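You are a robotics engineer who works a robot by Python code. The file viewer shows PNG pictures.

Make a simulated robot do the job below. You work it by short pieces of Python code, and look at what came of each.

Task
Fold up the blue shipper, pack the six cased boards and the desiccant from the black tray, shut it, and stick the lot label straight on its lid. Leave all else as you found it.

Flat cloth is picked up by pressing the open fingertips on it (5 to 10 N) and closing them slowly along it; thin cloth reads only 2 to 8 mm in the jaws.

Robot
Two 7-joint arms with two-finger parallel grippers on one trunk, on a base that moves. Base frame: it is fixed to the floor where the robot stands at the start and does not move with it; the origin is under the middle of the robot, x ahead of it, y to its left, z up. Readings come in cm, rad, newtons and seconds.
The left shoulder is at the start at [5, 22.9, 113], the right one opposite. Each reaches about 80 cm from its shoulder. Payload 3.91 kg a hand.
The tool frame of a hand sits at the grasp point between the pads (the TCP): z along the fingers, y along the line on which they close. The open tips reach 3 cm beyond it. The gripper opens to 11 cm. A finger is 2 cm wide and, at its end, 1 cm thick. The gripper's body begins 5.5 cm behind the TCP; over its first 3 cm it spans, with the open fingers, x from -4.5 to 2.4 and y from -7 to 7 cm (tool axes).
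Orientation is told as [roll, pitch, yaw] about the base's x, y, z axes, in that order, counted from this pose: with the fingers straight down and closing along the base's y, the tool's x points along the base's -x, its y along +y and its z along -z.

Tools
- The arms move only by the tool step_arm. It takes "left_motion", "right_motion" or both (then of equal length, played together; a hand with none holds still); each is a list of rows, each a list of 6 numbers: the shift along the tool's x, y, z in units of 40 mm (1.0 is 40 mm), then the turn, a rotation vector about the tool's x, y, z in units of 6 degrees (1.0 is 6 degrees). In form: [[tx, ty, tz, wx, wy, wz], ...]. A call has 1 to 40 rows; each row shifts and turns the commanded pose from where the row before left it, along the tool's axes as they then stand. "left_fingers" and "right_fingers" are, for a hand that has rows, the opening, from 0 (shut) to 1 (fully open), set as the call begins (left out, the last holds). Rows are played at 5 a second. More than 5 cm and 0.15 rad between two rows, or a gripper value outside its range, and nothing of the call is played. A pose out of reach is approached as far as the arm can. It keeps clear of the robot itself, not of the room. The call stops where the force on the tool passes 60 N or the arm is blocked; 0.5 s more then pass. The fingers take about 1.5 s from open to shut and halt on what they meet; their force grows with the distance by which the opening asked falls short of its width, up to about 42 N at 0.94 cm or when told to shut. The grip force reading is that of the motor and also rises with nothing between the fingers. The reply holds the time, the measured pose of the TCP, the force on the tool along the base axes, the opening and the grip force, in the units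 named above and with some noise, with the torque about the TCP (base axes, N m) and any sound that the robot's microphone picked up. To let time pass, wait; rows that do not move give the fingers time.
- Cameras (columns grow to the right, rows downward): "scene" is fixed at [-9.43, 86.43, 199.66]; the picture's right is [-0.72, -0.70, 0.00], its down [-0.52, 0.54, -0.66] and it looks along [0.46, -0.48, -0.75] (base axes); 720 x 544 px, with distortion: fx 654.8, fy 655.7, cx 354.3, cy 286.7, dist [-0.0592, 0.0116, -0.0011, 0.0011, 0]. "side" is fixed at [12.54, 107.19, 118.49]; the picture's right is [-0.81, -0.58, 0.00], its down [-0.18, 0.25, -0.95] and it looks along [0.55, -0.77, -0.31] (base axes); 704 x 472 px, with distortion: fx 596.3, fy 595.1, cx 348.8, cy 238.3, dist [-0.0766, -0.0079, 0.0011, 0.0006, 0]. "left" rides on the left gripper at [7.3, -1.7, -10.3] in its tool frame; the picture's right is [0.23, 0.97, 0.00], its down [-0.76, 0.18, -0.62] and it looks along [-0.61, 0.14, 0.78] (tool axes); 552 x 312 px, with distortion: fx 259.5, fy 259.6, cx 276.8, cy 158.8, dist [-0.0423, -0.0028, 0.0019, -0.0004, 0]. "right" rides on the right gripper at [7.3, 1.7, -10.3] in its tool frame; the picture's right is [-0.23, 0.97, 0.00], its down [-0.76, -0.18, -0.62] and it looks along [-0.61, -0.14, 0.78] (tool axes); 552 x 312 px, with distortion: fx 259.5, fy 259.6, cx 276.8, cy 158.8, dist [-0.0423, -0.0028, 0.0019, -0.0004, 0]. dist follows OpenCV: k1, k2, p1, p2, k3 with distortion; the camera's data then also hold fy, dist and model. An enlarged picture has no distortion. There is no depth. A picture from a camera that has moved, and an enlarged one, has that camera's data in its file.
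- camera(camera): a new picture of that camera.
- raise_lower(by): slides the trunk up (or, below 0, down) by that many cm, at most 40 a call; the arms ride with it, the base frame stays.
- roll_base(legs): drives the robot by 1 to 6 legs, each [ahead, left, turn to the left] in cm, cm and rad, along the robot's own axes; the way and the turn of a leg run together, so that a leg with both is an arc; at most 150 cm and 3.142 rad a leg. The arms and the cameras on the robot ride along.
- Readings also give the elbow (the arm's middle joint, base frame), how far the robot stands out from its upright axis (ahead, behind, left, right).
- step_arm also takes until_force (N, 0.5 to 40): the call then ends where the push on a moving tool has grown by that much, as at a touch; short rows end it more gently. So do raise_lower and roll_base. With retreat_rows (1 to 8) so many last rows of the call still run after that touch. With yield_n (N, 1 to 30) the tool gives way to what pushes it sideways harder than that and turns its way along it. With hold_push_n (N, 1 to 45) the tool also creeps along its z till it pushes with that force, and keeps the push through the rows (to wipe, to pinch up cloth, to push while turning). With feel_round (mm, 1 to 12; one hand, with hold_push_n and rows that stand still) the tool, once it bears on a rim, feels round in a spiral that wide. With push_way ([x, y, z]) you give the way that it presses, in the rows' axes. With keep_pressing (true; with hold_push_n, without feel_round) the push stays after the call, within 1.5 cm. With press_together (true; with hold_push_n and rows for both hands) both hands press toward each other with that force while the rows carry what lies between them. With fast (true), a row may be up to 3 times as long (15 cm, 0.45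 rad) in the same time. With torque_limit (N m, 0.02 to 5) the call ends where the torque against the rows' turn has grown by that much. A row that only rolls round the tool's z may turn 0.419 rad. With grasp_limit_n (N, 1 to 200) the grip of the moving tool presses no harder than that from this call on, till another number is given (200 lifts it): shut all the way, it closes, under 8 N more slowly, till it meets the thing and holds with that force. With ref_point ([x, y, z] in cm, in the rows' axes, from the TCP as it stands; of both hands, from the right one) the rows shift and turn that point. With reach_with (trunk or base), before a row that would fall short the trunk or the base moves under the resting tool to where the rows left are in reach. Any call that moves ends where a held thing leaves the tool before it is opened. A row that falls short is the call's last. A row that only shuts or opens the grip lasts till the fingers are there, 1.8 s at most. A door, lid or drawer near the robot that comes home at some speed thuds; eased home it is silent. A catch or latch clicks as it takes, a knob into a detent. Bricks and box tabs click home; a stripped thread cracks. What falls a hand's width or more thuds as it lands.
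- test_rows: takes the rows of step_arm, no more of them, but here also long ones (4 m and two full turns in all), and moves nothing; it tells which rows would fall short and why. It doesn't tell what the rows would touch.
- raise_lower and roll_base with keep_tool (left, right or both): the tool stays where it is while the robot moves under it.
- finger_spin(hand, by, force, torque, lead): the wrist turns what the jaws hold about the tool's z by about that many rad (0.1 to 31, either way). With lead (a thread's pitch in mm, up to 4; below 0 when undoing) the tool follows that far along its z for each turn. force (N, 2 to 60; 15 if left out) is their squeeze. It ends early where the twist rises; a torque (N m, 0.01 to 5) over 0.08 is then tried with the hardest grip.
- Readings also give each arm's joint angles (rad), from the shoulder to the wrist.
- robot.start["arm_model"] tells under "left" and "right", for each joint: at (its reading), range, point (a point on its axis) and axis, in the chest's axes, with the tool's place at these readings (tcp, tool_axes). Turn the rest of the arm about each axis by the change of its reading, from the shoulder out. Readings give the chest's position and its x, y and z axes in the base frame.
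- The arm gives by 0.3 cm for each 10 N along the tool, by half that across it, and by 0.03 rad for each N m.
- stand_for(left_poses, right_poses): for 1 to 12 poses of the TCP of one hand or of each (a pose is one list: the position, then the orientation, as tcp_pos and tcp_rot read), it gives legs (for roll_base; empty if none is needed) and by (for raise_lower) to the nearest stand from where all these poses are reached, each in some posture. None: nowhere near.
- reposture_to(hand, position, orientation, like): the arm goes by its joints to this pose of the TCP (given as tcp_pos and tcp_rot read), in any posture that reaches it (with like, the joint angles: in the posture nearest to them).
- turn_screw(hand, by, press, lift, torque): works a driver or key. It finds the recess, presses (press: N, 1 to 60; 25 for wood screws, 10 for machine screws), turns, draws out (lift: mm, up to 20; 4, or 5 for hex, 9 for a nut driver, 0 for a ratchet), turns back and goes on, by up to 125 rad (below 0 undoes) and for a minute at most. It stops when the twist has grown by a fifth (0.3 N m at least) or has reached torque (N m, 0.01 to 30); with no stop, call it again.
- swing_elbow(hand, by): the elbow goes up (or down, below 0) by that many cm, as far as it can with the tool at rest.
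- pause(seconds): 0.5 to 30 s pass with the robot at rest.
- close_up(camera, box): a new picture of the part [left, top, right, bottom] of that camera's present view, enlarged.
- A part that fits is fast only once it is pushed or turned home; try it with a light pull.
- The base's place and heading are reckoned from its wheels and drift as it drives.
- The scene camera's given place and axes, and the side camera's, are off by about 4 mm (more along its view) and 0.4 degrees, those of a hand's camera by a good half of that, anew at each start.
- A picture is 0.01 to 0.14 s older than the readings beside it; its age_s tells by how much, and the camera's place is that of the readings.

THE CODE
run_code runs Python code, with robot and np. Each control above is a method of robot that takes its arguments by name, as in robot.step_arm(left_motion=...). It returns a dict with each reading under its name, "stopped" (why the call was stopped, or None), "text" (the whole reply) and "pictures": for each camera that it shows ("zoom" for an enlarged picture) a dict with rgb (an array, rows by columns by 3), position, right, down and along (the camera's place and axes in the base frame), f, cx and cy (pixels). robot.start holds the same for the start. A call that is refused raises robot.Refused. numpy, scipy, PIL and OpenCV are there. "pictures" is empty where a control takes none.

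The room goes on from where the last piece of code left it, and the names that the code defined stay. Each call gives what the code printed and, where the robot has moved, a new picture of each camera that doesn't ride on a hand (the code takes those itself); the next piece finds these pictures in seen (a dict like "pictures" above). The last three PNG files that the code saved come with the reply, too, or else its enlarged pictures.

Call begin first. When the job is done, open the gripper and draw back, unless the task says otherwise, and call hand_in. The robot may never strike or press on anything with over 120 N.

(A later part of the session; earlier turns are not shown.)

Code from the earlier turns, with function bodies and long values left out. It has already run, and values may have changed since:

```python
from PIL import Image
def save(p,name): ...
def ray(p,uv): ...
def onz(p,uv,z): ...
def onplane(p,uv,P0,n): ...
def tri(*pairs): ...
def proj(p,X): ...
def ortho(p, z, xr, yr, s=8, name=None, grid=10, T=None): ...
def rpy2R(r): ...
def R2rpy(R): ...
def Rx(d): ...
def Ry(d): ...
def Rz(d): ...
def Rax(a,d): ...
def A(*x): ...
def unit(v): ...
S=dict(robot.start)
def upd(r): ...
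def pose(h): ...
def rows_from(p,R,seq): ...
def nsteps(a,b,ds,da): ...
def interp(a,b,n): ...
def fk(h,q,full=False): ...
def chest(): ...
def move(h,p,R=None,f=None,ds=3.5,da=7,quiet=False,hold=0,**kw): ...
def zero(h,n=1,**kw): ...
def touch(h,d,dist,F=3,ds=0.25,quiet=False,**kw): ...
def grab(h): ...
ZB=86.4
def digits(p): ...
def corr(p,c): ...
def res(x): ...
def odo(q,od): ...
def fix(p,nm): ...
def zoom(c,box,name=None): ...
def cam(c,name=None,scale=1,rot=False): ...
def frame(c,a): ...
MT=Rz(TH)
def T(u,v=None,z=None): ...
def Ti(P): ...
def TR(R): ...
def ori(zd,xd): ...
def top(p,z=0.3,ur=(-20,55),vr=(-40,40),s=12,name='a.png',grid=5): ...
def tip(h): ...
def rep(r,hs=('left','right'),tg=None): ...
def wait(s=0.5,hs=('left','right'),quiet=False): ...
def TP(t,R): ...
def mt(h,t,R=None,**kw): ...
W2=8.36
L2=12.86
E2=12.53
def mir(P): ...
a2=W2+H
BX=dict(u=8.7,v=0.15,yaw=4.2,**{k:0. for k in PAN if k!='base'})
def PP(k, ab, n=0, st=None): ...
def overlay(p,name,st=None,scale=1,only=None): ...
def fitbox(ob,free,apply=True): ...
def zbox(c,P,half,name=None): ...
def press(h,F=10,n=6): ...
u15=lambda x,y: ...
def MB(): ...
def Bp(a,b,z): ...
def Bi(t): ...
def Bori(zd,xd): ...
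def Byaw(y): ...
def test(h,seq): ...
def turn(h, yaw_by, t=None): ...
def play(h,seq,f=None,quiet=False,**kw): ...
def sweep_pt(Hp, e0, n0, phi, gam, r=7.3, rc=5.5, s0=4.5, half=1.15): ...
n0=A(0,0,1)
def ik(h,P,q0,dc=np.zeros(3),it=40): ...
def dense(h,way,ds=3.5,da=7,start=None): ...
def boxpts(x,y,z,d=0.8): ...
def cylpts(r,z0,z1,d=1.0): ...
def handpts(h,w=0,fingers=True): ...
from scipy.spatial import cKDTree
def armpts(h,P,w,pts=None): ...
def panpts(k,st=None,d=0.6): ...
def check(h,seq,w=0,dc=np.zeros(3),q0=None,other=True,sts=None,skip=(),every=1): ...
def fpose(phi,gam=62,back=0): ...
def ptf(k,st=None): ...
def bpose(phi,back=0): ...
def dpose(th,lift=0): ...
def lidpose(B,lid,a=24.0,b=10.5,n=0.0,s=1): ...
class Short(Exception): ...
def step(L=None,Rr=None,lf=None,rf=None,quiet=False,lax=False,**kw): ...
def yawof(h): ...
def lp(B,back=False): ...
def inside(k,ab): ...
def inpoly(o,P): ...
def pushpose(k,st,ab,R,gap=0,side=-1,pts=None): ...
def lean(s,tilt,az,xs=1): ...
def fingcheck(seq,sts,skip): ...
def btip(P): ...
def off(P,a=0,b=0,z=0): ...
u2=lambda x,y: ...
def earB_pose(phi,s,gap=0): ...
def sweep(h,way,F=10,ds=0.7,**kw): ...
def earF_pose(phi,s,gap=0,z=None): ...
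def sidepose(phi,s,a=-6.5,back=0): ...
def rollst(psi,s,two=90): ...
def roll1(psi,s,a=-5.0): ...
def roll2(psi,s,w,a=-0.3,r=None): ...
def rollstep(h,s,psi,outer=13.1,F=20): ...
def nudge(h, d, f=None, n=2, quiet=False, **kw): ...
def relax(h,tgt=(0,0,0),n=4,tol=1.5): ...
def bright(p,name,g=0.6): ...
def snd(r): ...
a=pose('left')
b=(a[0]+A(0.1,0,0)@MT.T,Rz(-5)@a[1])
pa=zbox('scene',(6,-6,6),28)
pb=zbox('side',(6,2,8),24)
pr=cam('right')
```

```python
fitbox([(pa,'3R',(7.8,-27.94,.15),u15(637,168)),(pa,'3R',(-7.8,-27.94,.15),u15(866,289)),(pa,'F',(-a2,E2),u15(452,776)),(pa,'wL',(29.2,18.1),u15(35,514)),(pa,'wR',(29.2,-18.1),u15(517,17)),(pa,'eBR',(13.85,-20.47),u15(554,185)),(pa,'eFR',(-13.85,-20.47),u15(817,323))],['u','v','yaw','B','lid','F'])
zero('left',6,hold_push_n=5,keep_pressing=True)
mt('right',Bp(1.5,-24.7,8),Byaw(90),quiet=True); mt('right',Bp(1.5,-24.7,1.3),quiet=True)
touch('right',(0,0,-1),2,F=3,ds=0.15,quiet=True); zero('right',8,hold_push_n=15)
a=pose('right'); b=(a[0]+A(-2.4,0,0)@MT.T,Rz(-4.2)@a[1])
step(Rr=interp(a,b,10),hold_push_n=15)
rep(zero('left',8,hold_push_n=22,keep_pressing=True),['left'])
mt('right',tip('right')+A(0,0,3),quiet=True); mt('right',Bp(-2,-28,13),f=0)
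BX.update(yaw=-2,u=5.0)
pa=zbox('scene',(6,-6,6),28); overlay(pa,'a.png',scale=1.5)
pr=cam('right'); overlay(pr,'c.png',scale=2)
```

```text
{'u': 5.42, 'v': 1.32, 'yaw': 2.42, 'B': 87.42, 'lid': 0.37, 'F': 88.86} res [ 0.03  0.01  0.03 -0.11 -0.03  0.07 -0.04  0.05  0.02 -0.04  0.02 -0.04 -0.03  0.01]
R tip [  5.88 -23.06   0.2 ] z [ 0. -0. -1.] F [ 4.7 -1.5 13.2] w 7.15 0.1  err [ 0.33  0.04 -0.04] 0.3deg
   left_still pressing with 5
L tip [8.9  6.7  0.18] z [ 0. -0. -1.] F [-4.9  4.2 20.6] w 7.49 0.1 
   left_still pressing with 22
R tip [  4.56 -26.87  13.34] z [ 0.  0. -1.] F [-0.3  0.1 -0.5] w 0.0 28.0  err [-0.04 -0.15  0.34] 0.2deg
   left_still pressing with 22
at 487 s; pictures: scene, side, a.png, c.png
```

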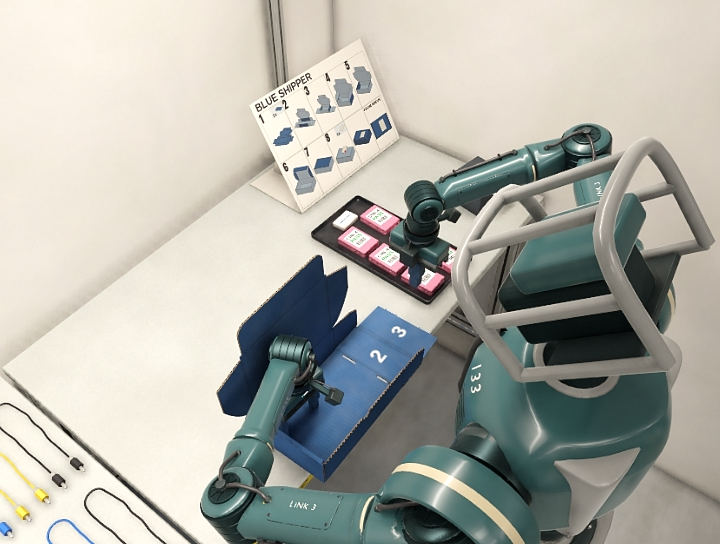

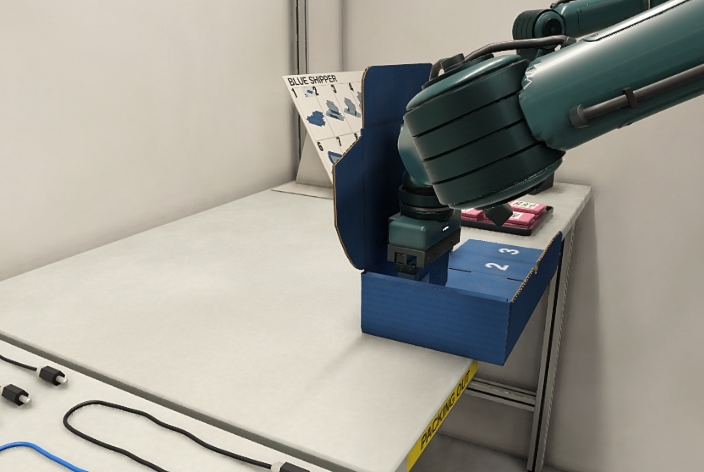

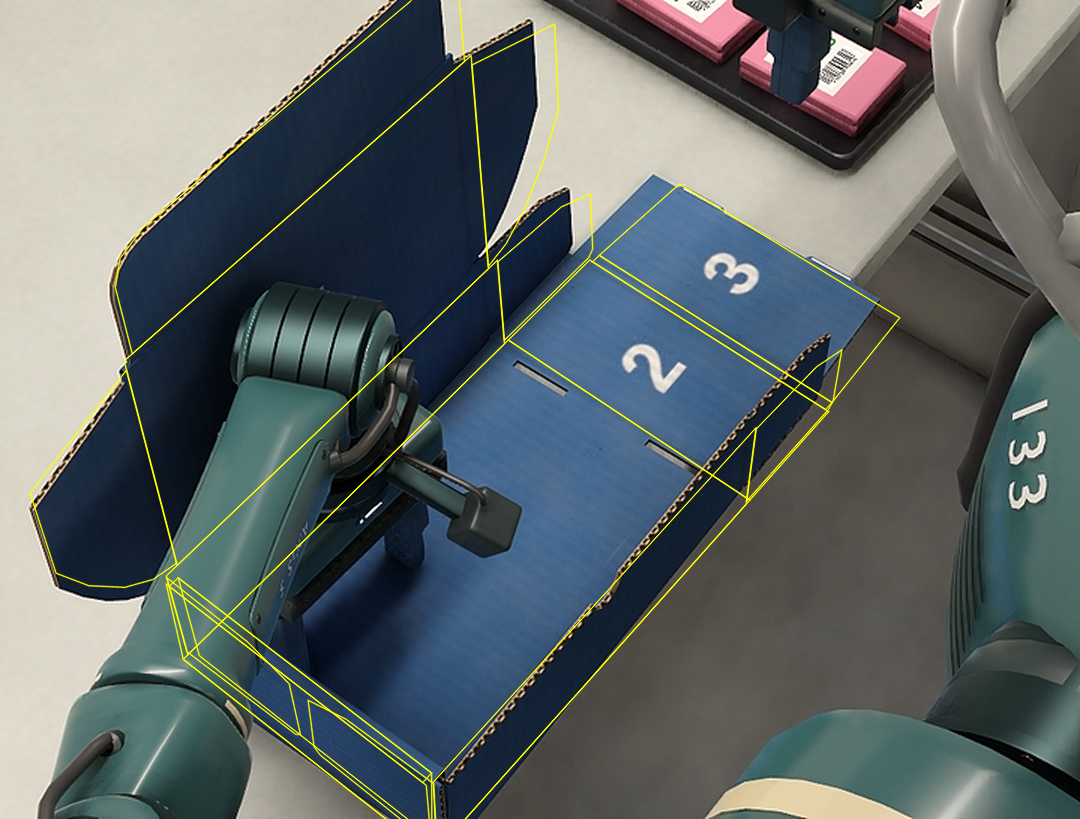

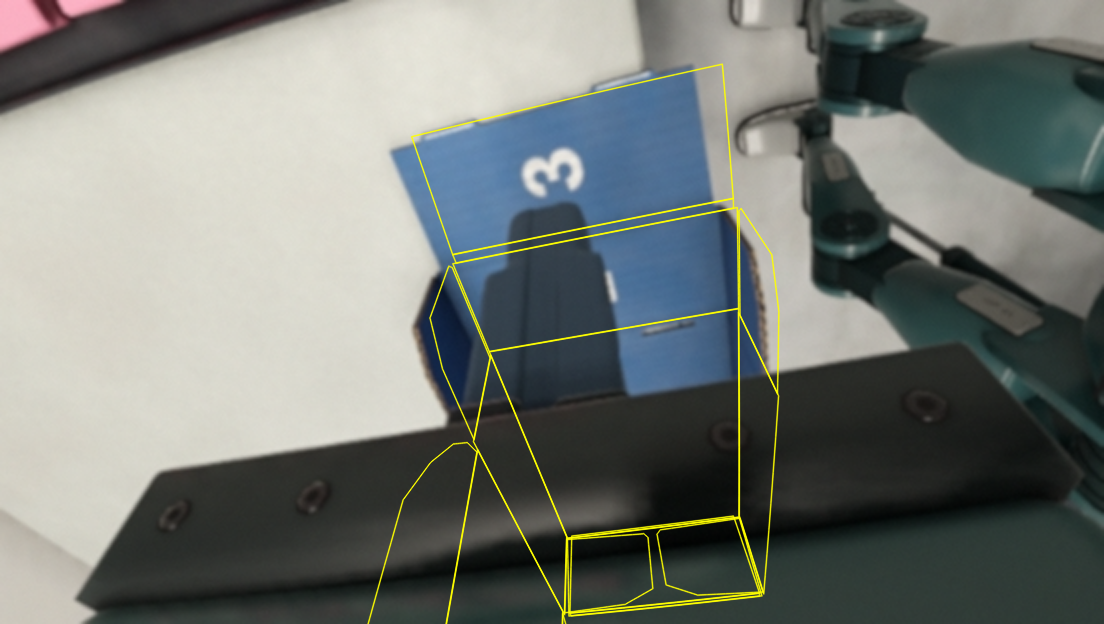

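```python
fitbox([(pa,'3R',(7.8,-27.94,.15),u15(654,175)),(pa,'3R',(-7.8,-27.94,.15),u15(879,300)),(pa,'F',(-a2,E2),u15(447,781)),(pa,'wL',(29.2,18.1),u15(33,508)),(pa,'wR',(29.2,-18.1),u15(531,21)),(pa,'eBR',(13.85,-20.47),u15(569,189)),(pa,'eFR',(-13.85,-20.47),u15(828,336))],['u','v','yaw','B','lid','F'])
print('right cam sees corner',Ti(onz(pr,u2(693,66),ZB)),Ti(onz(pr,u2(391,151),ZB)),'model',PP('3R',(-7.8,-27.94)),PP('3R',(7.8,-27.94)))
print(S['chest position'],S['right_joint angles'])
mt('right',Bp(-6,-42,22),Byaw(90))
P=TP(Bp(-2,-38,20),lean(-1,45,0,-1))
q,e,an,_=ik('right',P,[0.9,1.06,-1.25,1.7,-1.2,1.0,-1.0],it=100); print(q,e,an)
r=upd(robot.reposture_to(hand='right',position=[float(x) for x in P[0]],orientation=[float(x) for x in R2rpy(P[1])],like=[float(x) for x in q])); rep(r); print(S['right_joint angles'])
```

```text
{'u': 5.17, 'v': 1.39, 'yaw': 0.74, 'B': 87.72, 'lid': -0.15, 'F': 88.15} res [-0.01 -0.02  0.05 -0.04 -0.03  0.07 -0.04  0.03  0.04 -0.04 -0.01  0.02 -0.01 -0.04]
right cam sees corner [ -2.4 -26.6   0.3] [ 13.1  -26.48   0.3 ] model [ -2.27 -26.65   0.15] [ 13.33 -26.44   0.15]
[-0.26, 35.75, 126.78] [1.738, 1.054, -1.958, 1.951, 1.56, -1.314, -0.675]
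R tip [ -0.2  -40.54  21.86] z [ 0. -0. -1.] F [-0.8 -0.9  0.6] w 0.0 28.6  err [ 0.08  0.15 -0.14] 0.3deg
   left_still pressing with 22
[ 0.99  1.38 -1.04  1.47 -0.88  1.51 -1.59] 5.518028952081404e-07 1.904428817017658e-06
L tip [8.93 6.67 0.18] z [ 0. -0. -1.] F [-5.2  3.4 20.5] w 7.51 0.1 
R tip [  3.73 -36.81  19.96] z [-0.01  0.71 -0.71] F [ 0.2 -1.   0.1] w 0.0 28.2 
   left_still pressing with 22
[1.023, 1.396, -1.082, 1.482, -0.871, 1.504, -1.59]
at 493 s; pictures: scene, side
```

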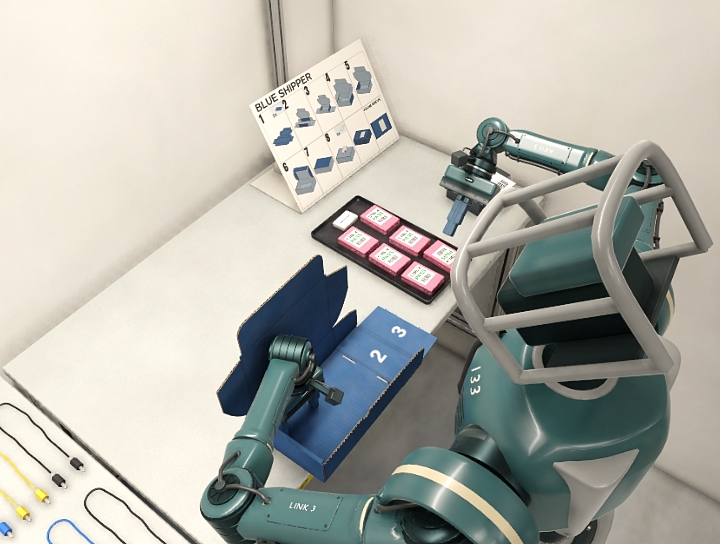

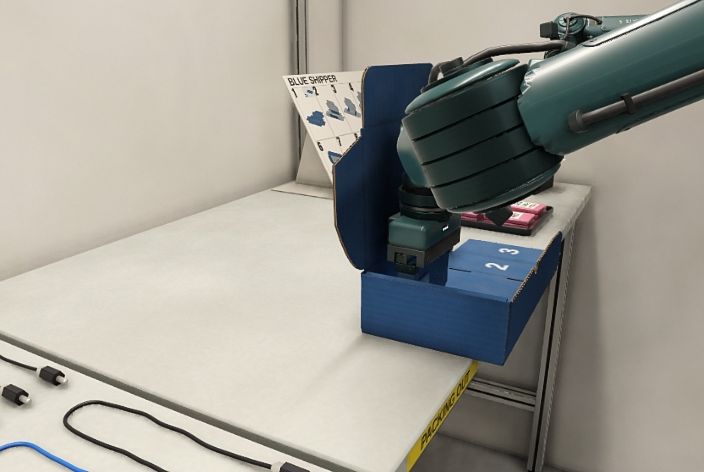

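```python
def earB_pose(phi,s,gap=0):
    n='L' if s>0 else 'R'; k='eB'+n
    return pushpose(k,dict(BX,**{k:phi}),(W2+np.interp(phi,[0,60,135],[1.7,3.0,3.2]),s*(E2+6.0)),lean(s,45,np.interp(phi,[25,100,135],[0,15,22]),-1),gap)
phs=np.linspace(0,131,30); sq=[earB_pose(p,-1) for p in phs]; sts=[dict(BX,eBR=p) for p in phs]
p0=earB_pose(0,-1,1.0); pre=off(p0,0,-6,6)
q=check('right',dense('right',[pre,p0]),w=0); check('right',sq,sts=sts,q0=q); r=test('right',[pre,p0]+sq)
assert 'every row' in r['text']
play('right',dense('right',[pre],ds=2.5),f=0); sweep('right',[p0],F=6,ds=1)
sweep('right',sq); wait(0.6,['right'])
overlay(zbox('scene',(8,-10,4),18),'a.png',dict(BX,eBR=131),scale=1.3)
play('right',dense('right',[earB_pose(p,-1) for p in range(120,59,-10)],ds=1.2)); wait(0.6,['right'])
BX['eBR']=88
pa=zbox('scene',(8,-10,4),18); overlay(pa,'b.png',scale=1.5)
pr=cam('right'); overlay(pr,'c.png',scale=2)
```

```text
right 10 {'err': (0.0, 9), 'ang': (0.0, 9), 'marg': (0.54, 0, 6), 'other': (17.7, 9), 'table': (1.0, 9), 'body': (3.2, 9, 'wR')} q [ 0.96  0.66 -1.22  1.01 -1.12  1.17 -1.58]
right 30 {'err': (0.0, 29), 'ang': (0.0, 29), 'marg': (0.72, 27, 4), 'other': (8.1, 29), 'table': (1.1, 0), 'body': (0.7, 28, 'wR')} q [ 0.88  0.89 -1.39  1.8  -1.69  0.6  -0.54]
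right every row is in reach
R tip [ 16.63 -22.85   7.49] z [-0.01  0.71 -0.71] F [1.1 0.5 0.3] w 0.0 28.8  err [-0.12  0.15 -0.24] 0.2deg
   left_still pressing with 22
R tip [ 16.73 -16.96   2.02] z [-0.01  0.71 -0.7 ] F [-0.6 -0.3  0.3] w 0.0 28.0  err [0.07 0.02 0.27] 0.3deg
   left_still pressing with 22
R tip [ 8.49 -7.95  3.63] z [ 0.25  0.66 -0.71] F [ 0.  -0.8 -0.3] w 0.0 28.1  err [-0.04  0.07  0.08] 0.2deg
   left_still pressing with 22
  R tip [ 8.47 -7.95  3.63] meanF [-0.54 -1.09 -0.12] M [-0.03  0.02  0.01] w 0.0
R tip [  9.27 -15.3    3.38] z [ 0.07  0.71 -0.7 ] F [-0.  -1.  -0.6] w 0.0 28.3  err [-0.06 -0.07  0.04] 0.4deg
   left_still pressing with 22
  R tip [  9.27 -15.31   3.38] meanF [ 0.31 -0.12  0.17] M [-0.03 -0.02  0.02] w 0.0
at 510 s; pictures: scene, side, a.png, b.png, c.png
```

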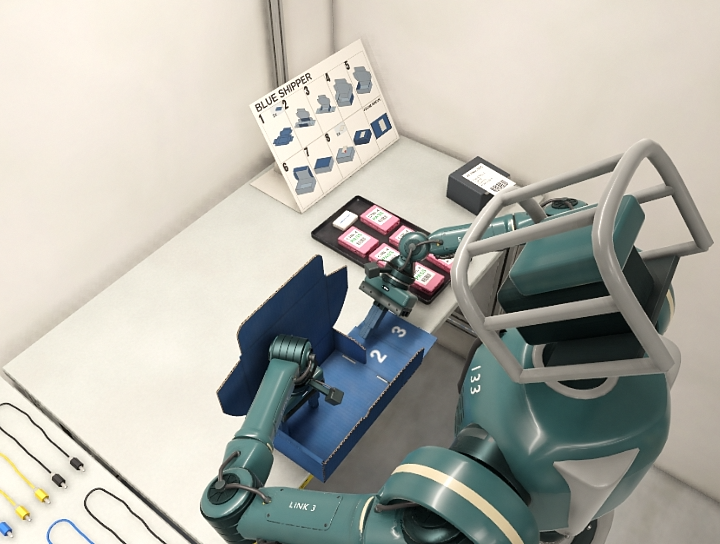

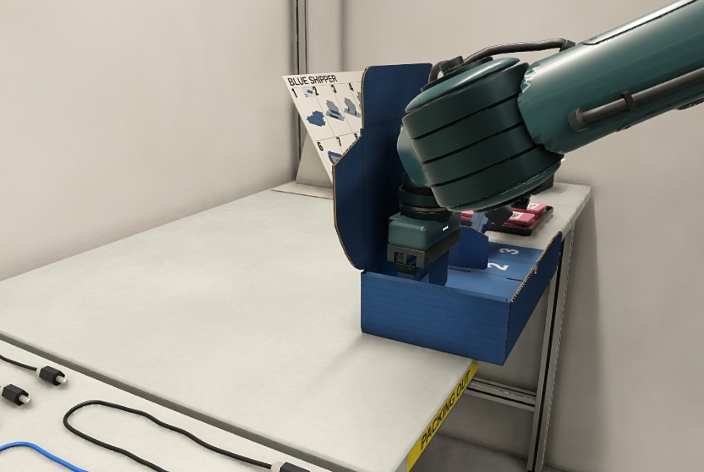

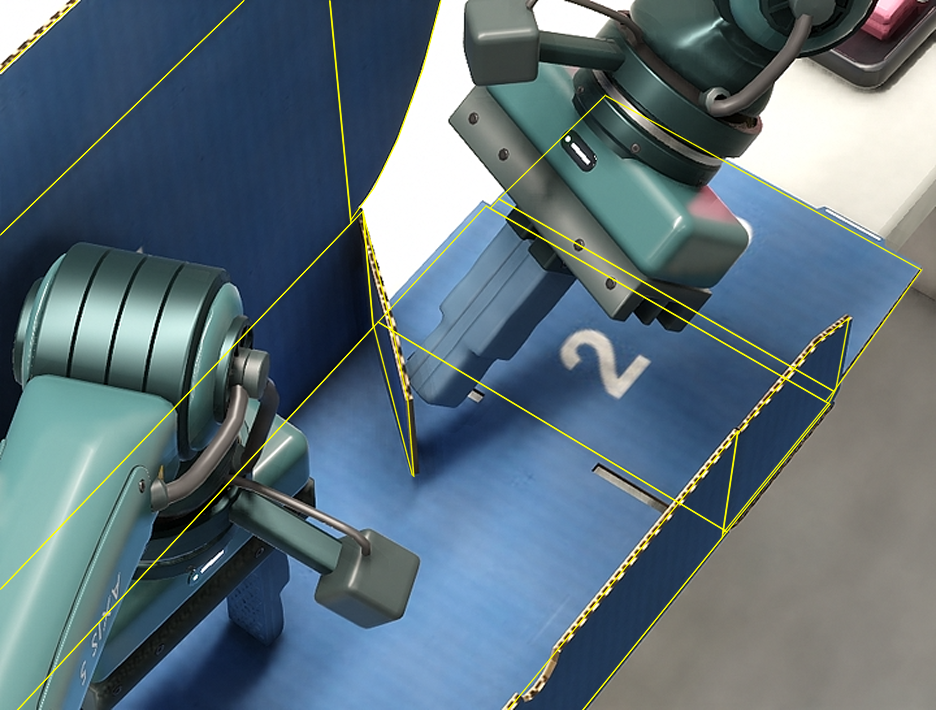

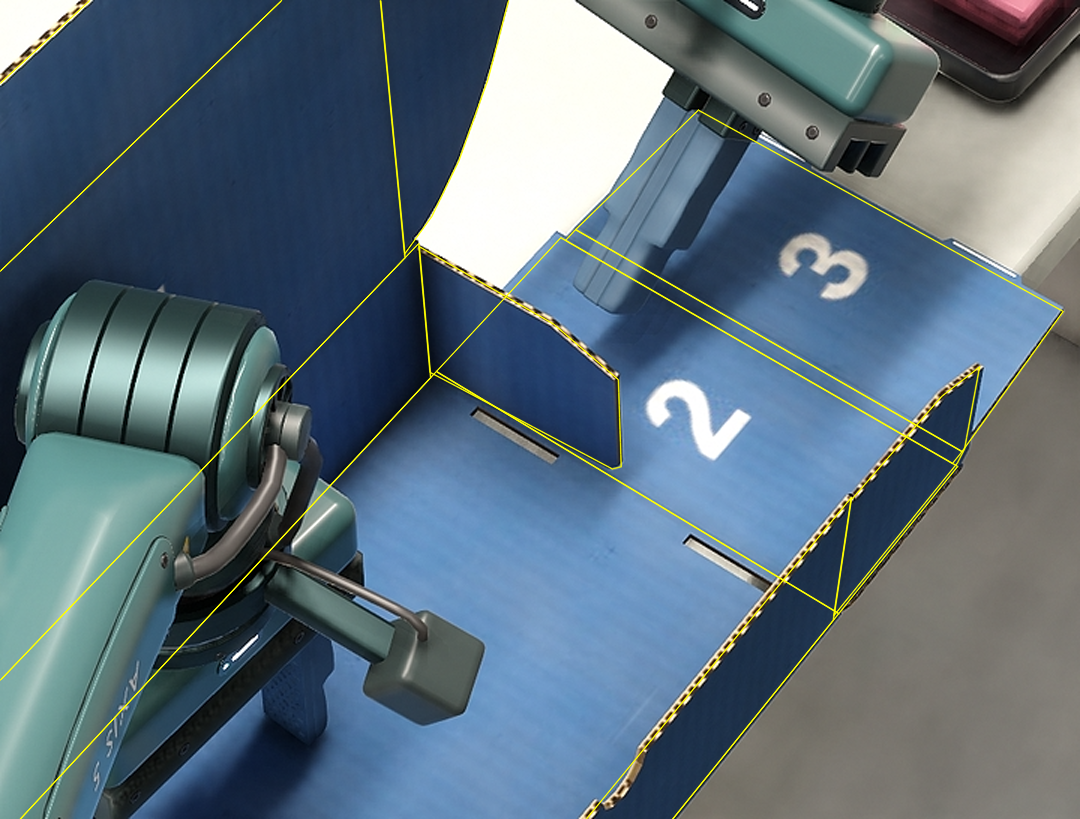

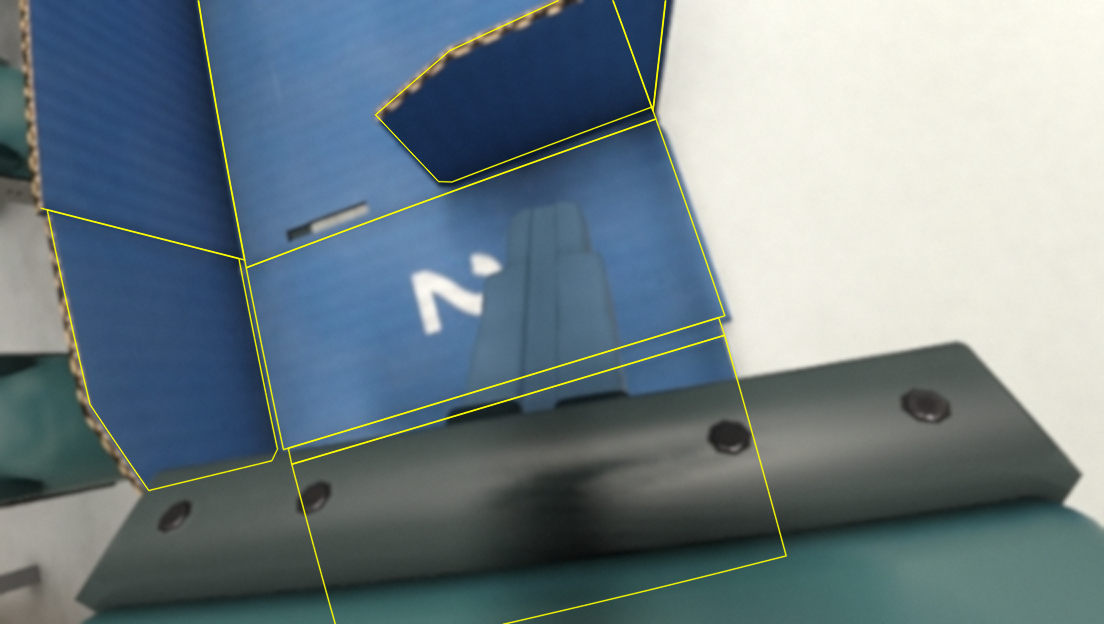

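```python
def earF_pose(phi,s,gap=0,z=None):
    n='L' if s>0 else 'R'; k='eF'+n
    z=np.interp(phi,[0,30,70,131],[1.2,2.3,3.8,4.2]) if z is None else z
    return pushpose(k,dict(BX,**{k:phi}),(-W2-z,s*(E2+5.8)),lean(s,15,np.interp(phi,[0,90],[30,0]),-1),gap)
phs=np.linspace(0,132,30); sq=[earF_pose(p,-1) for p in phs]; sts=[dict(BX,eFR=p) for p in phs]
p0=earF_pose(0,-1,1.2)
way=[off(pose('right'),0,-9,4),off(p0,6,-9,9),off(p0,1,-6,6),p0]
q=check('right',dense('right',way),w=0); fingcheck(dense('right',way),[BX]*99,[])
check('right',sq,sts=sts,q0=q); fingcheck(sq,sts,['eFR']); r=test('right',way+sq)
assert 'every row' in r['text']
play('right',dense('right',way[:-1],ds=2.5),f=0); sweep('right',[p0],F=6,ds=1)
sweep('right',sq); wait(0.6,['right'])
play('right',dense('right',[earF_pose(p,-1) for p in range(120,59,-10)],ds=1.2)); wait(0.6,['right'])
BX['eFR']=88
pa=zbox('scene',(4,-10,4),18); overlay(pa,'b.png',scale=1.5)
pr=cam('right'); overlay(pr,'c.png',scale=2)
```

```text
right 14 {'err': (0.0, 13), 'ang': (0.0, 13), 'marg': (0.19, 10, 4), 'other': (14.5, 13), 'table': (4.0, 0), 'body': (3.0, 13, 'eFR')} q [ 0.84  1.11 -1.49  2.27 -2.23  1.09  0.15]
 fingers (1.0, 12, 'eFR')
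right 30 {'err': (0.0, 29), 'ang': (0.0, 29), 'marg': (0.28, 0, 4), 'other': (4.4, 29), 'table': (2.4, 6), 'body': (2.7, 0, 'eFR')} q [ 1.08  0.74 -1.47  1.93 -1.88  1.24 -0.43]
 fingers (1.3, 2, '2R')
right every row is in reach
R tip [ -4.82 -23.08   7.59] z [ 0.13  0.22 -0.97] F [-0.2 -0.7 -0.9] w 0.0 28.0  err [ 0.1  -0.    0.34] 0.4deg
   left_still pressing with 22
R tip [ -5.97 -17.05   0.97] z [ 0.12  0.22 -0.97] F [-0.7 -0.5  0.3] w 0.0 28.7  err [ 0.03  0.03 -0.28] 0.2deg
   left_still pressing with 22
R tip [ 2.09 -8.54  4.46] z [ 0.    0.26 -0.97] F [ 1.3 -1.5 -0.4] w 0.0 28.6  err [-0.06 -0.1  -0.06] 0.3deg
   left_still pressing with 22
  R tip [ 2.07 -8.53  4.46] meanF [-0.04 -1.46 -0.02] M [-0.01  0.01  0.  ] w 0.0
R tip [  1.25 -15.15   3.74] z [ 0.04  0.25 -0.97] F [-0.2  0.4  0.2] w 0.0 28.3  err [0.02 0.16 0.03] 0.2deg
   left_still pressing with 22
  R tip [  1.27 -15.1    3.87] meanF [-0.01 -0.2  -0.13] M [ 0.02  0.02 -0.04] w 0.0
at 527 s; pictures: scene, side, b.png, c.png
```

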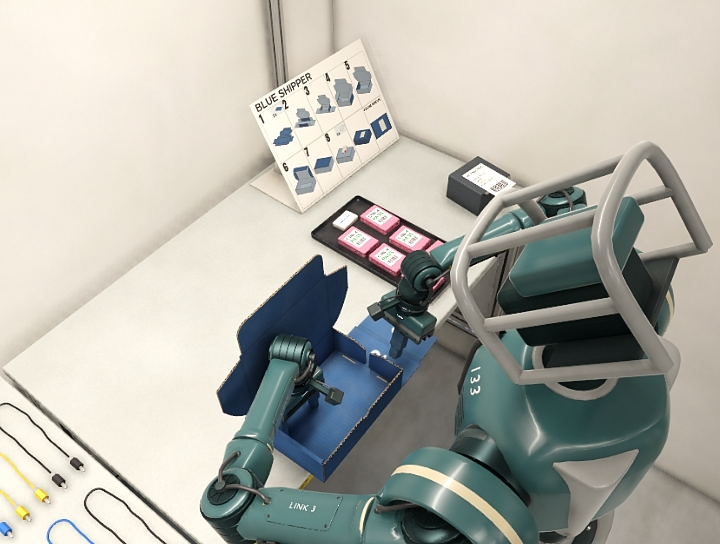

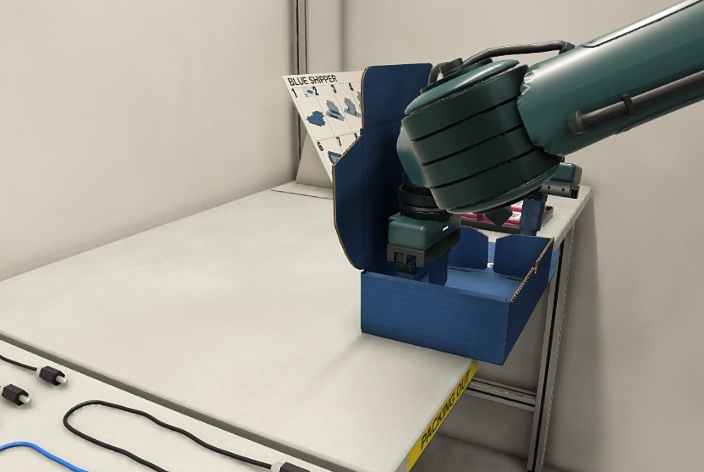

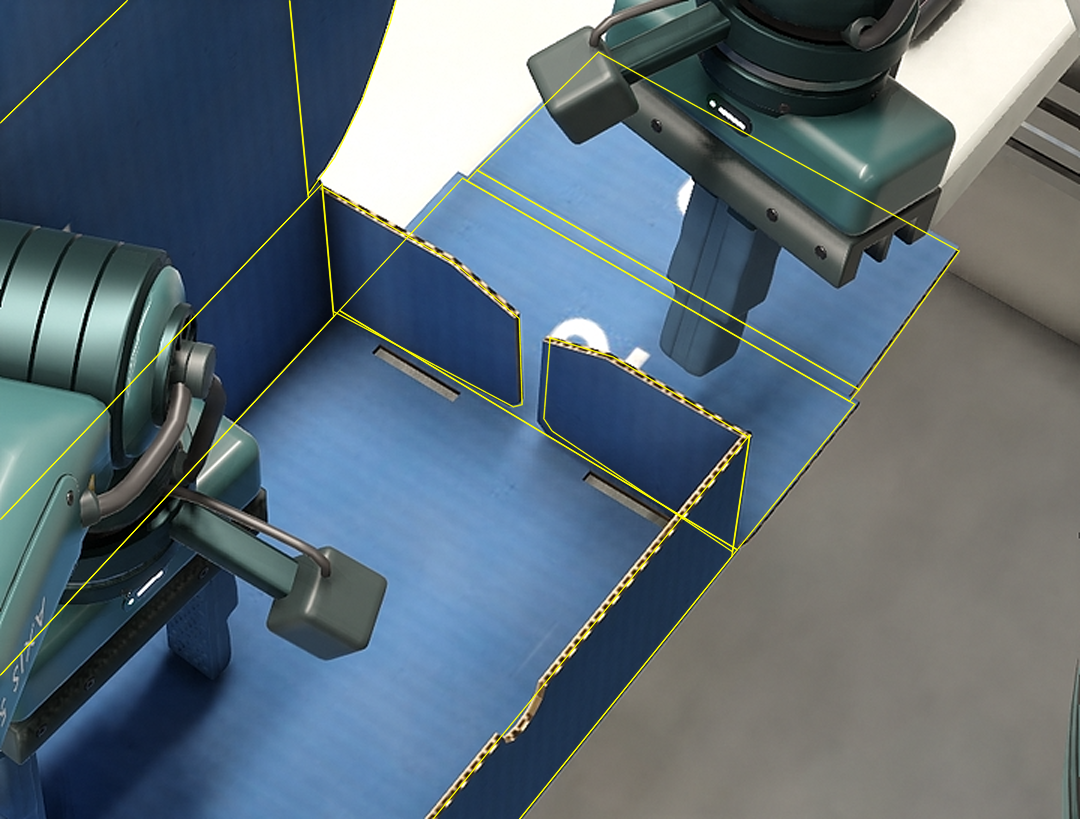

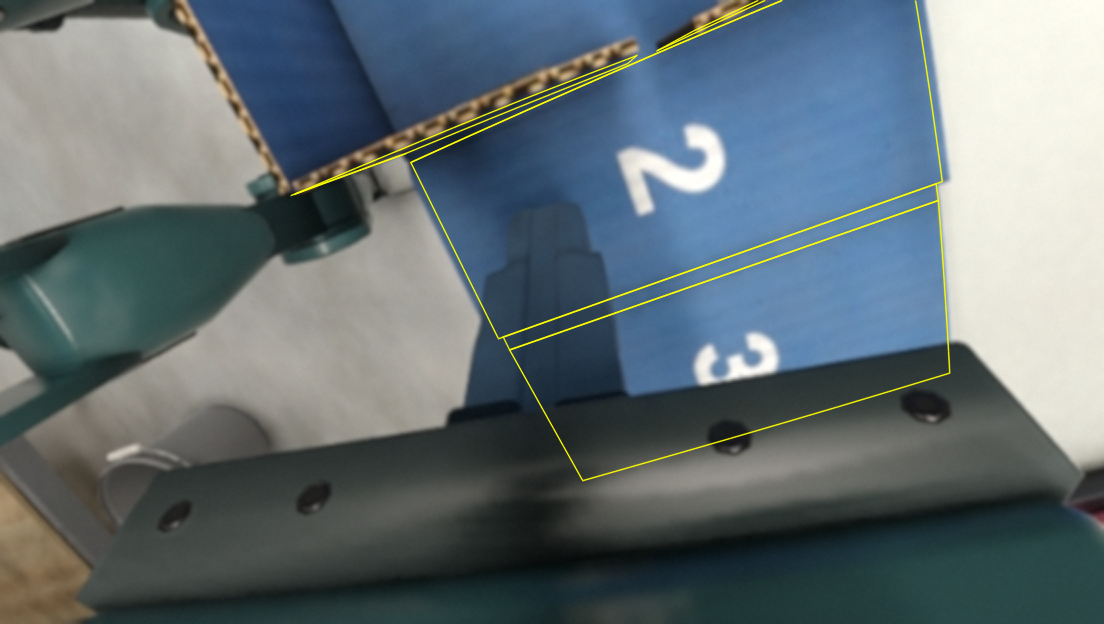

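```python
BX['eFR']=89
def sideR(phi,back=0):
    a=np.interp(phi,[0,12,40,90],[-7.5,-7.5,-6.5,-5.2]); s=-1
    Hp=Bp(a,s*L2,0.15); e=MB()@A(0,s,0)
    t,hd,out=sweep_pt(Hp,e,n0,phi,58,r=np.interp(phi,[0,20],[15.08,14.9]),rc=13.0,s0=3.4)
    k=np.radians(np.interp(phi,[0,20,50],[11,11,0])); hd2=hd*np.cos(k)+MB()@A(-1,0,0)*np.sin(k)
    return TP(t+back*out,ori(-hd2,-out))
phs=np.arange(0,105,3); sq=[sideR(p) for p in phs]
sts=[dict(BX,**{'2R':min(90,max(p-8,p/2)),'sR':min(8,p/2),'3R':min(8,p/2)}) for p in phs]
p0=sideR(0,back=1.3)
way=[off(pose('right'),0,-8,4),off(p0,0,-2,10),off(p0,0,-1.5,2)]
q=check('right',dense('right',way+[p0]),w=0); check('right',sq,sts=sts,q0=q); r=test('right',way+[p0]+sq)
tray=T(boxpts((4.2,41),(-52,-33),(0,2.6)))
print('tray',min(cKDTree(tray).query(handpts('right')@P[1].T+P[0])[0].min() for P in way+[p0]+sq[:5]))
assert 'every row' in r['text']
play('right',dense('right',way,ds=2)); sweep('right',[p0],F=5,ds=0.6)
sweep('right',sq[:17]); wait(0.5,['right'])
overlay(zbox('scene',(4,-12,6),20),'a.png',sts[16],scale=1.3)
```

```text
right 10 {'err': (0.0, 9), 'ang': (0.0, 9), 'marg': (0.45, 3, 4), 'other': (13.4, 0), 'table': (0.8, 8), 'body': (4.3, 9, '3R')} q [ 0.74  1.31 -1.51  1.82 -1.35  0.52 -1.41]
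right 35 {'err': (0.0, 34), 'ang': (0.0, 34), 'marg': (0.41, 28, 4), 'other': (10.1, 34), 'table': (0.8, 0), 'body': (4.1, 0, '3R')} q [ 1.13  1.   -1.38  2.1  -1.56  1.05 -0.61]
right every row is in reach
tray 0.905475198866218
R tip [ -2.19 -28.35  -1.9 ] z [ 0.19  0.52 -0.83] F [0.2 1.5 0. ] w 0.0 28.9  err [-0.26  0.06  0.12] 0.2deg
   left_still pressing with 22
R tip [ -1.91 -27.03  -4.13] z [ 0.18  0.52 -0.83] F [-0.8 -0.2 -0.2] w 0.0 28.2  err [ 0.06 -0.11 -0.1 ] 0.3deg
   left_still pressing with 22
R tip [ -0.84 -21.4    8.89] z [ 0.01  0.53 -0.85] F [-0.7 -1.8  0.3] w 0.0 28.6  err [-0.02  0.08 -0.12] 0.2deg
   left_still pressing with 22
  R tip [ -0.84 -21.38   8.9 ] meanF [-0.22 -1.58  0.12] M [-0.05  0.01 -0.01] w 0.0
at 540 s; pictures: scene, side, a.png
```

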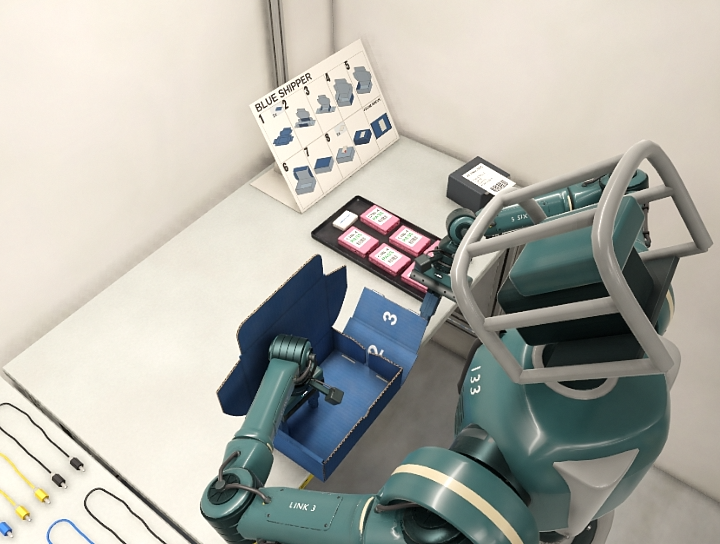

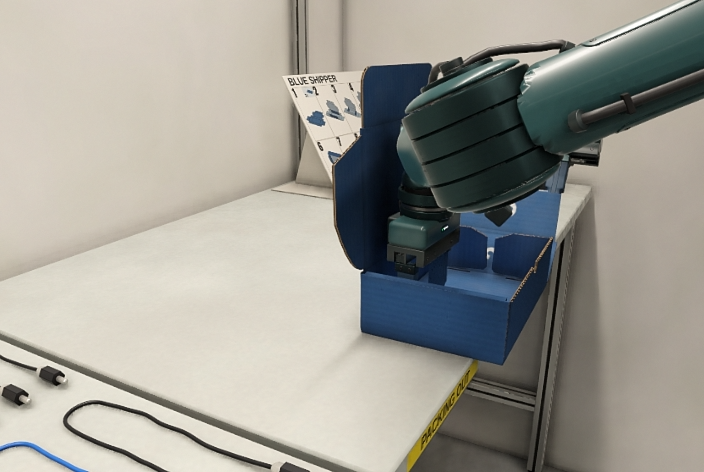

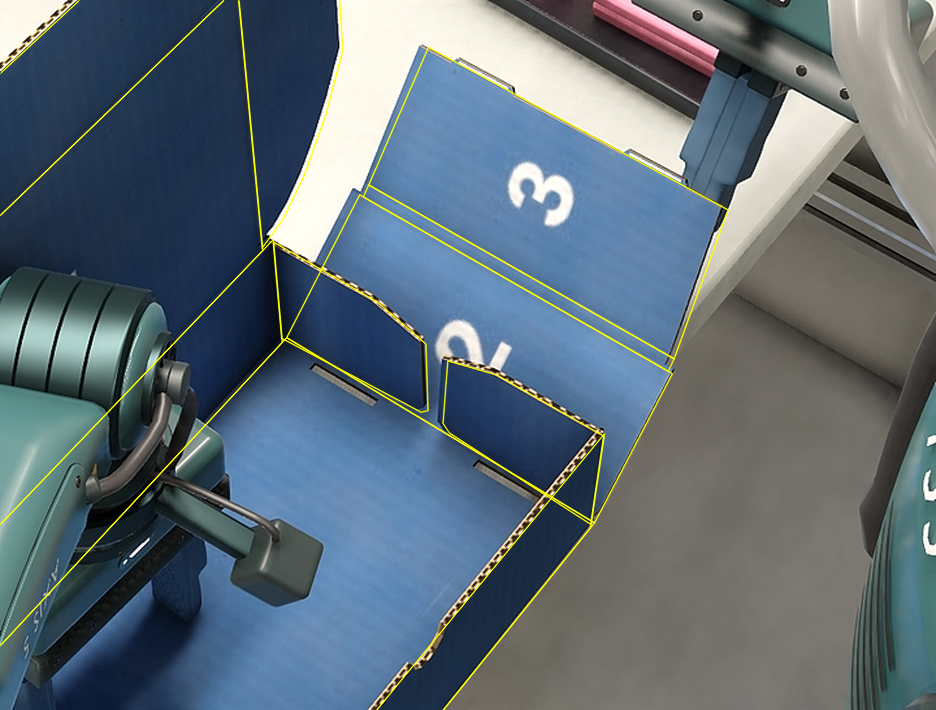

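```python
sweep('right',sq[17:]); wait(0.5,['right'])
overlay(zbox('scene',(4,-8,8),20),'a.png',rollst(28,-1),scale=1.3)
psis=np.arange(35,81,5); s2=[roll1(p,-1) for p in psis]
check('right',s2,sts=[rollst(p,-1) for p in psis])
sweep('right',s2); wait(0.5,['right'])
R=pose('right')[1]
play('right',dense('right',[TP(Bp(-5,-11,11.8),R),TP(Bp(-5,-15,13),R),TP(Bp(-5,-23,13),R)],ds=1))
BX.update(rollst(42,-1,64))
way=[TP(Bp(-4,-27,17),lean(-1,20,0,-1)),TP(Bp(-1,-26,17),Byaw(0))]
check('right',dense('right',way),w=6.8); play('right',dense('right',way,ds=2.5,da=6),f=6.8/11)
mt('right',Bp(-7,-21,13),Byaw(0)); wait(0.5,quiet=True)
pr=cam('right'); overlay(pr,'c.png',scale=2)
pa=zbox('scene',(4,-8,8),20); overlay(pa,'b.png',scale=1.5)
```

```text
R tip [ 0.18 -9.87 12.3 ] z [-0.01  0.53 -0.85] F [-0.4 -1.2 -0.4] w 0.0 28.4  err [ 0.07 -0.06  0.04] 0.2deg
   left_still pressing with 22
  R tip [ 0.2  -9.86 12.32] meanF [-0.5  -1.68 -0.21] M [-0.01  0.04 -0.01] w 0.0
right 10 {'err': (0.0, 9), 'ang': (0.0, 9), 'marg': (0.41, 0, 4), 'other': (7.3, 8), 'table': (8.7, 9), 'body': (7.0, 4, 'wR')} q [ 1.09  0.89 -1.44  2.06 -1.68  1.   -0.53]
R tip [ 0.28 -6.37  9.39] z [-0.    0.53 -0.85] F [0.6 2.1 3.8] w 0.0 28.5  err [0.   0.09 0.14] 0.3deg
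   left_still pressing with 22
  R tip [ 0.29 -6.37  9.38] meanF [0.21 1.35 3.4 ] M [ 0.07 -0.03  0.07] w 0.0
R tip [  0.7  -21.76  12.64] z [-0.01  0.53 -0.85] F [-0.  -0.3  0.2] w 0.0 28.7  err [ 0.24 -0.08 -0.36] 0.2deg
   left_still pressing with 22
right 16 {'err': (0.0, 15), 'ang': (0.0, 15), 'marg': (0.36, 14, 6), 'other': (19.5, 15), 'table': (14.4, 0), 'body': (8.1, 11, 'wR')} q [ 1.35  1.03 -1.34  1.98 -1.66  1.65 -2.24]
R tip [  4.33 -24.56  17.14] z [ 0.01 -0.   -1.  ] F [0.5 0.8 0.9] w 6.81 0.0  err [-0.19  0.07  0.14] 0.4deg
   left_still pressing with 22
R tip [ -1.54 -19.7   13.04] z [-0.  0. -1.] F [ 0.5  0.6 -0.3] w 6.81 0.0  err [ 0.02 -0.01  0.04] 0.1deg
   left_still pressing with 22
at 560 s; pictures: scene, side, a.png, c.png, b.png
```

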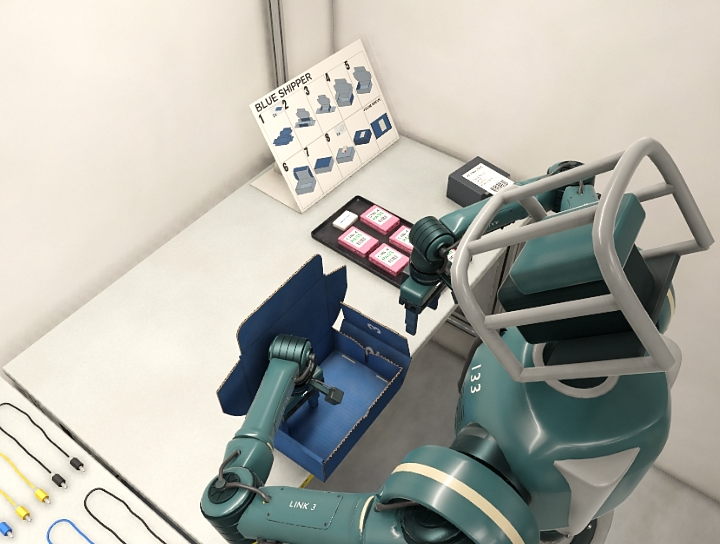

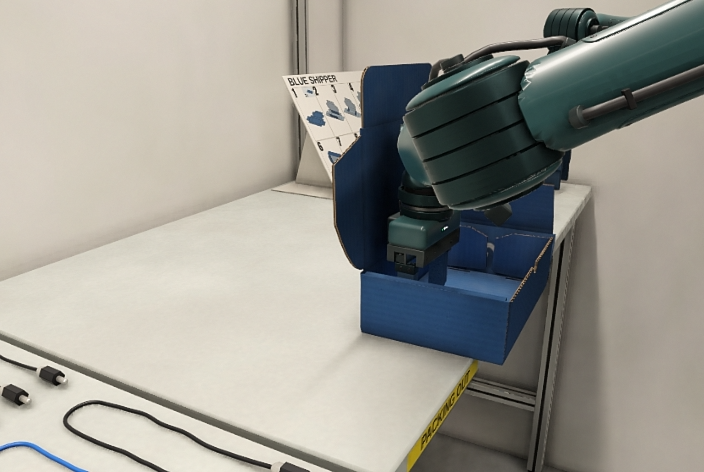

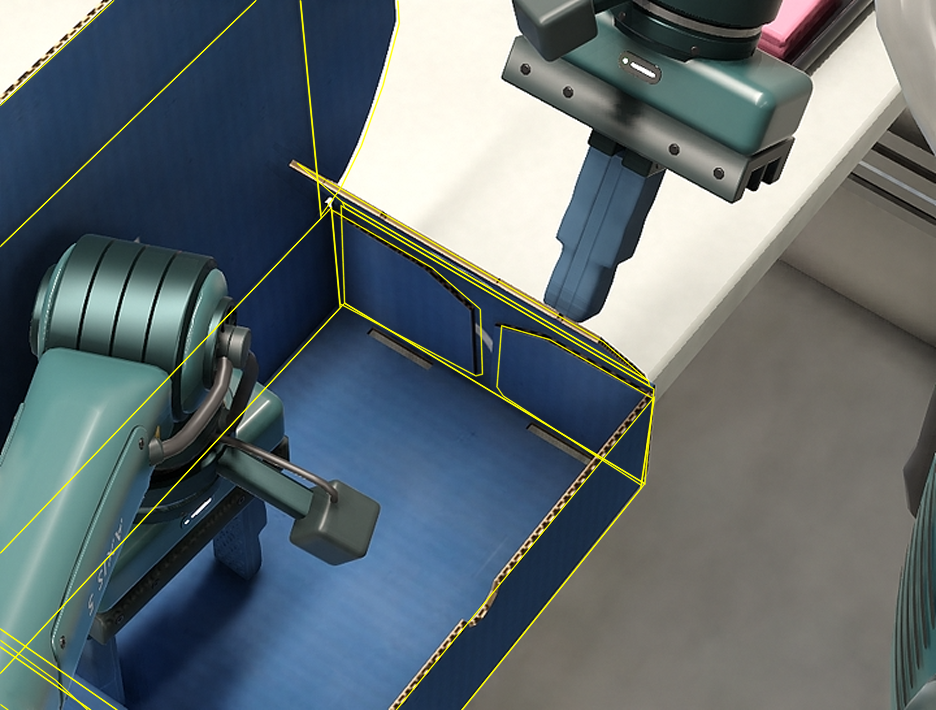

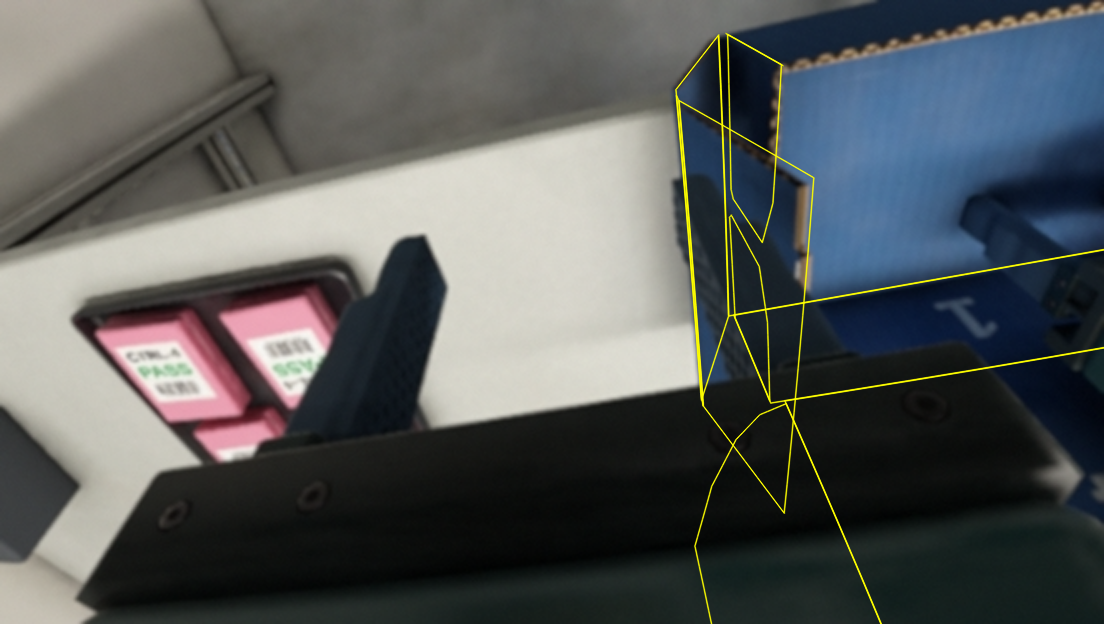

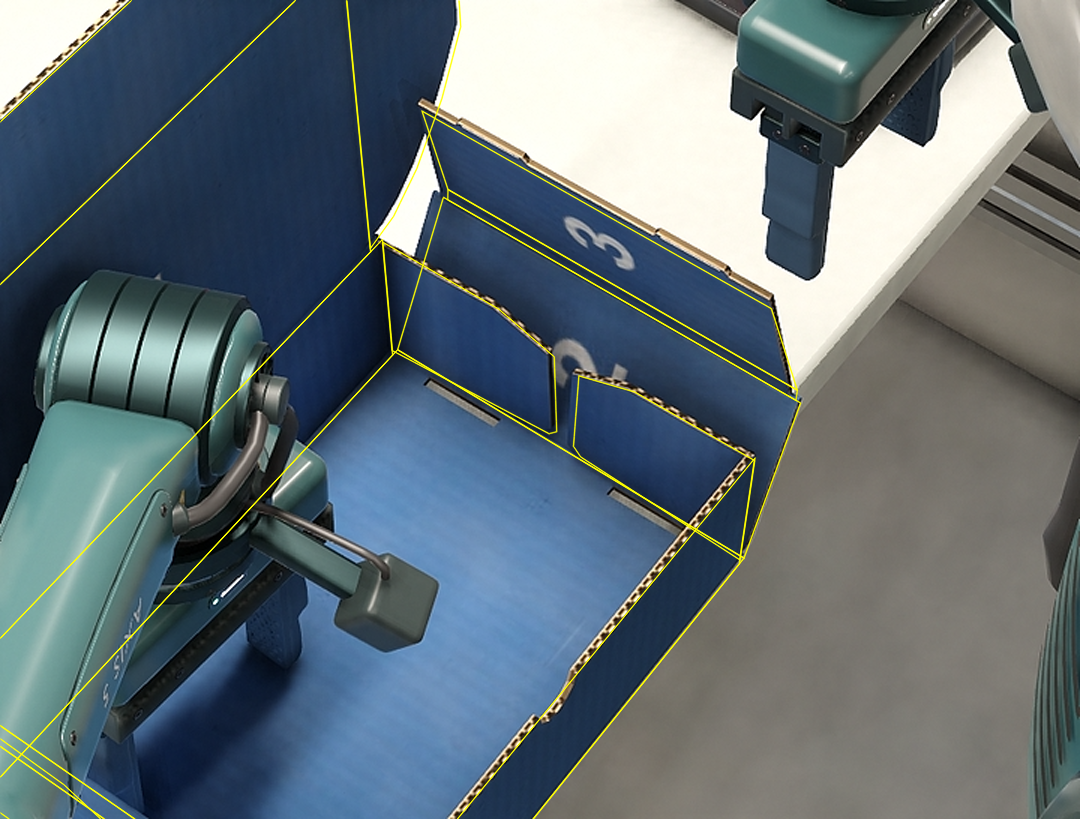

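```python
BX['u']+=0.12
psis=np.arange(30,106,5); sq=[roll2(p,-1,6.8)[0] for p in psis]
p0=TP(Bp(-0.3,-20.5,12.6),Byaw(0))
check('right',dense('right',[p0]+sq),w=6.8)
play('right',dense('right',[p0],ds=1.5))
sweep('right',sq[:9],F=12); sweep('right',sq[9:],F=12); wait(0.6,['right'])
for psi in (112,120,128,135,142,148,154,160):
    rollstep('right',-1,psi)
relax('right',tgt=(0,0,1),tol=2.5)
BX.update(rollst(160,-1))
pa=zbox('scene',(4,-8,5),14); overlay(pa,'b.png',scale=1.5)
```

```text
right 19 {'err': (0.0, 18), 'ang': (0.0, 18), 'marg': (0.4, 3, 6), 'other': (2.9, 18), 'table': (6.6, 18), 'body': (0.3, 18, '3R')} q [ 1.19  0.57 -1.5   1.8  -1.91  1.52 -1.95]
R tip [  5.38 -19.15  12.54] z [-0.  0. -1.] F [0.1 0.8 0.2] w 6.81 0.0  err [ 0.13 -0.06 -0.06] 0.5deg
   left_still pressing with 22
R tip [ 5.01 -9.99 10.01] z [-0. -0. -1.] F [-1.  -1.3  0.1] w 6.8 0.0  err [-0.11  0.26  0.1 ] 0.3deg
   left_still pressing with 22
R tip [ 5.38 -9.57  6.63] z [ 0.    0.01 -1.  ] F [ 0.7 -0.3  2.9] w 6.81 0.1  err [ 0.23 -0.    0.07] 0.5deg
   left_still pressing with 22
  R tip [ 5.38 -9.58  6.63] meanF [0.49 0.17 1.92] M [ 0.07  0.01 -0.03] w 6.81
112 w 5.42 5.41 0.2 tip [ -0.44 -10.57   5.98] F [ 1.4 -0.3  1.3] []
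120 w 5.2 5.27 1.6 tip [ -0.32 -10.65   5.21] F [-0.1  0.4  0.4] []
128 w 4.85 4.91 3.7 tip [ -0.28 -10.6    4.62] F [-0.4 -2.3  0.9] []
135 w 4.47 4.47 2.0 tip [ -0.34 -10.86   4.42] F [-1.1 -3.3  6.6] []
142 w 4.03 4.13 2.7 tip [ -0.24 -11.14   3.46] F [ 0.1 -1.5  4.3] []
148 w 3.62 3.68 3.5 tip [ -0.27 -11.21   3.35] F [ 0.6 -4.3  6.9] []
154 w 3.17 3.27 3.0 tip [ -0.22 -11.62   3.09] F [ 1.3 -3.4  6.6] []
160 w 2.7 2.73 2.9 tip [ -0.32 -11.73   2.67] F [ 1.2 -2.2  5.4] []
nudge [ 0.02 -0.05  0.12] tip [ -0.34 -11.71   2.62] F [ 0.8 -3.1  3.9] w 2.73 2.9 None []
nudge [ 0.01 -0.06  0.07] tip [ -0.35 -11.71   2.63] F [ 2.4 -0.8  0.9] w 2.72 2.2 None []
nudge [ 0.06 -0.01 -0.01] tip [ -0.34 -11.72   2.62] F [ 0.6 -2.3  2.7] w 2.74 2.5 None []
at 581 s; pictures: scene, side, b.png
```

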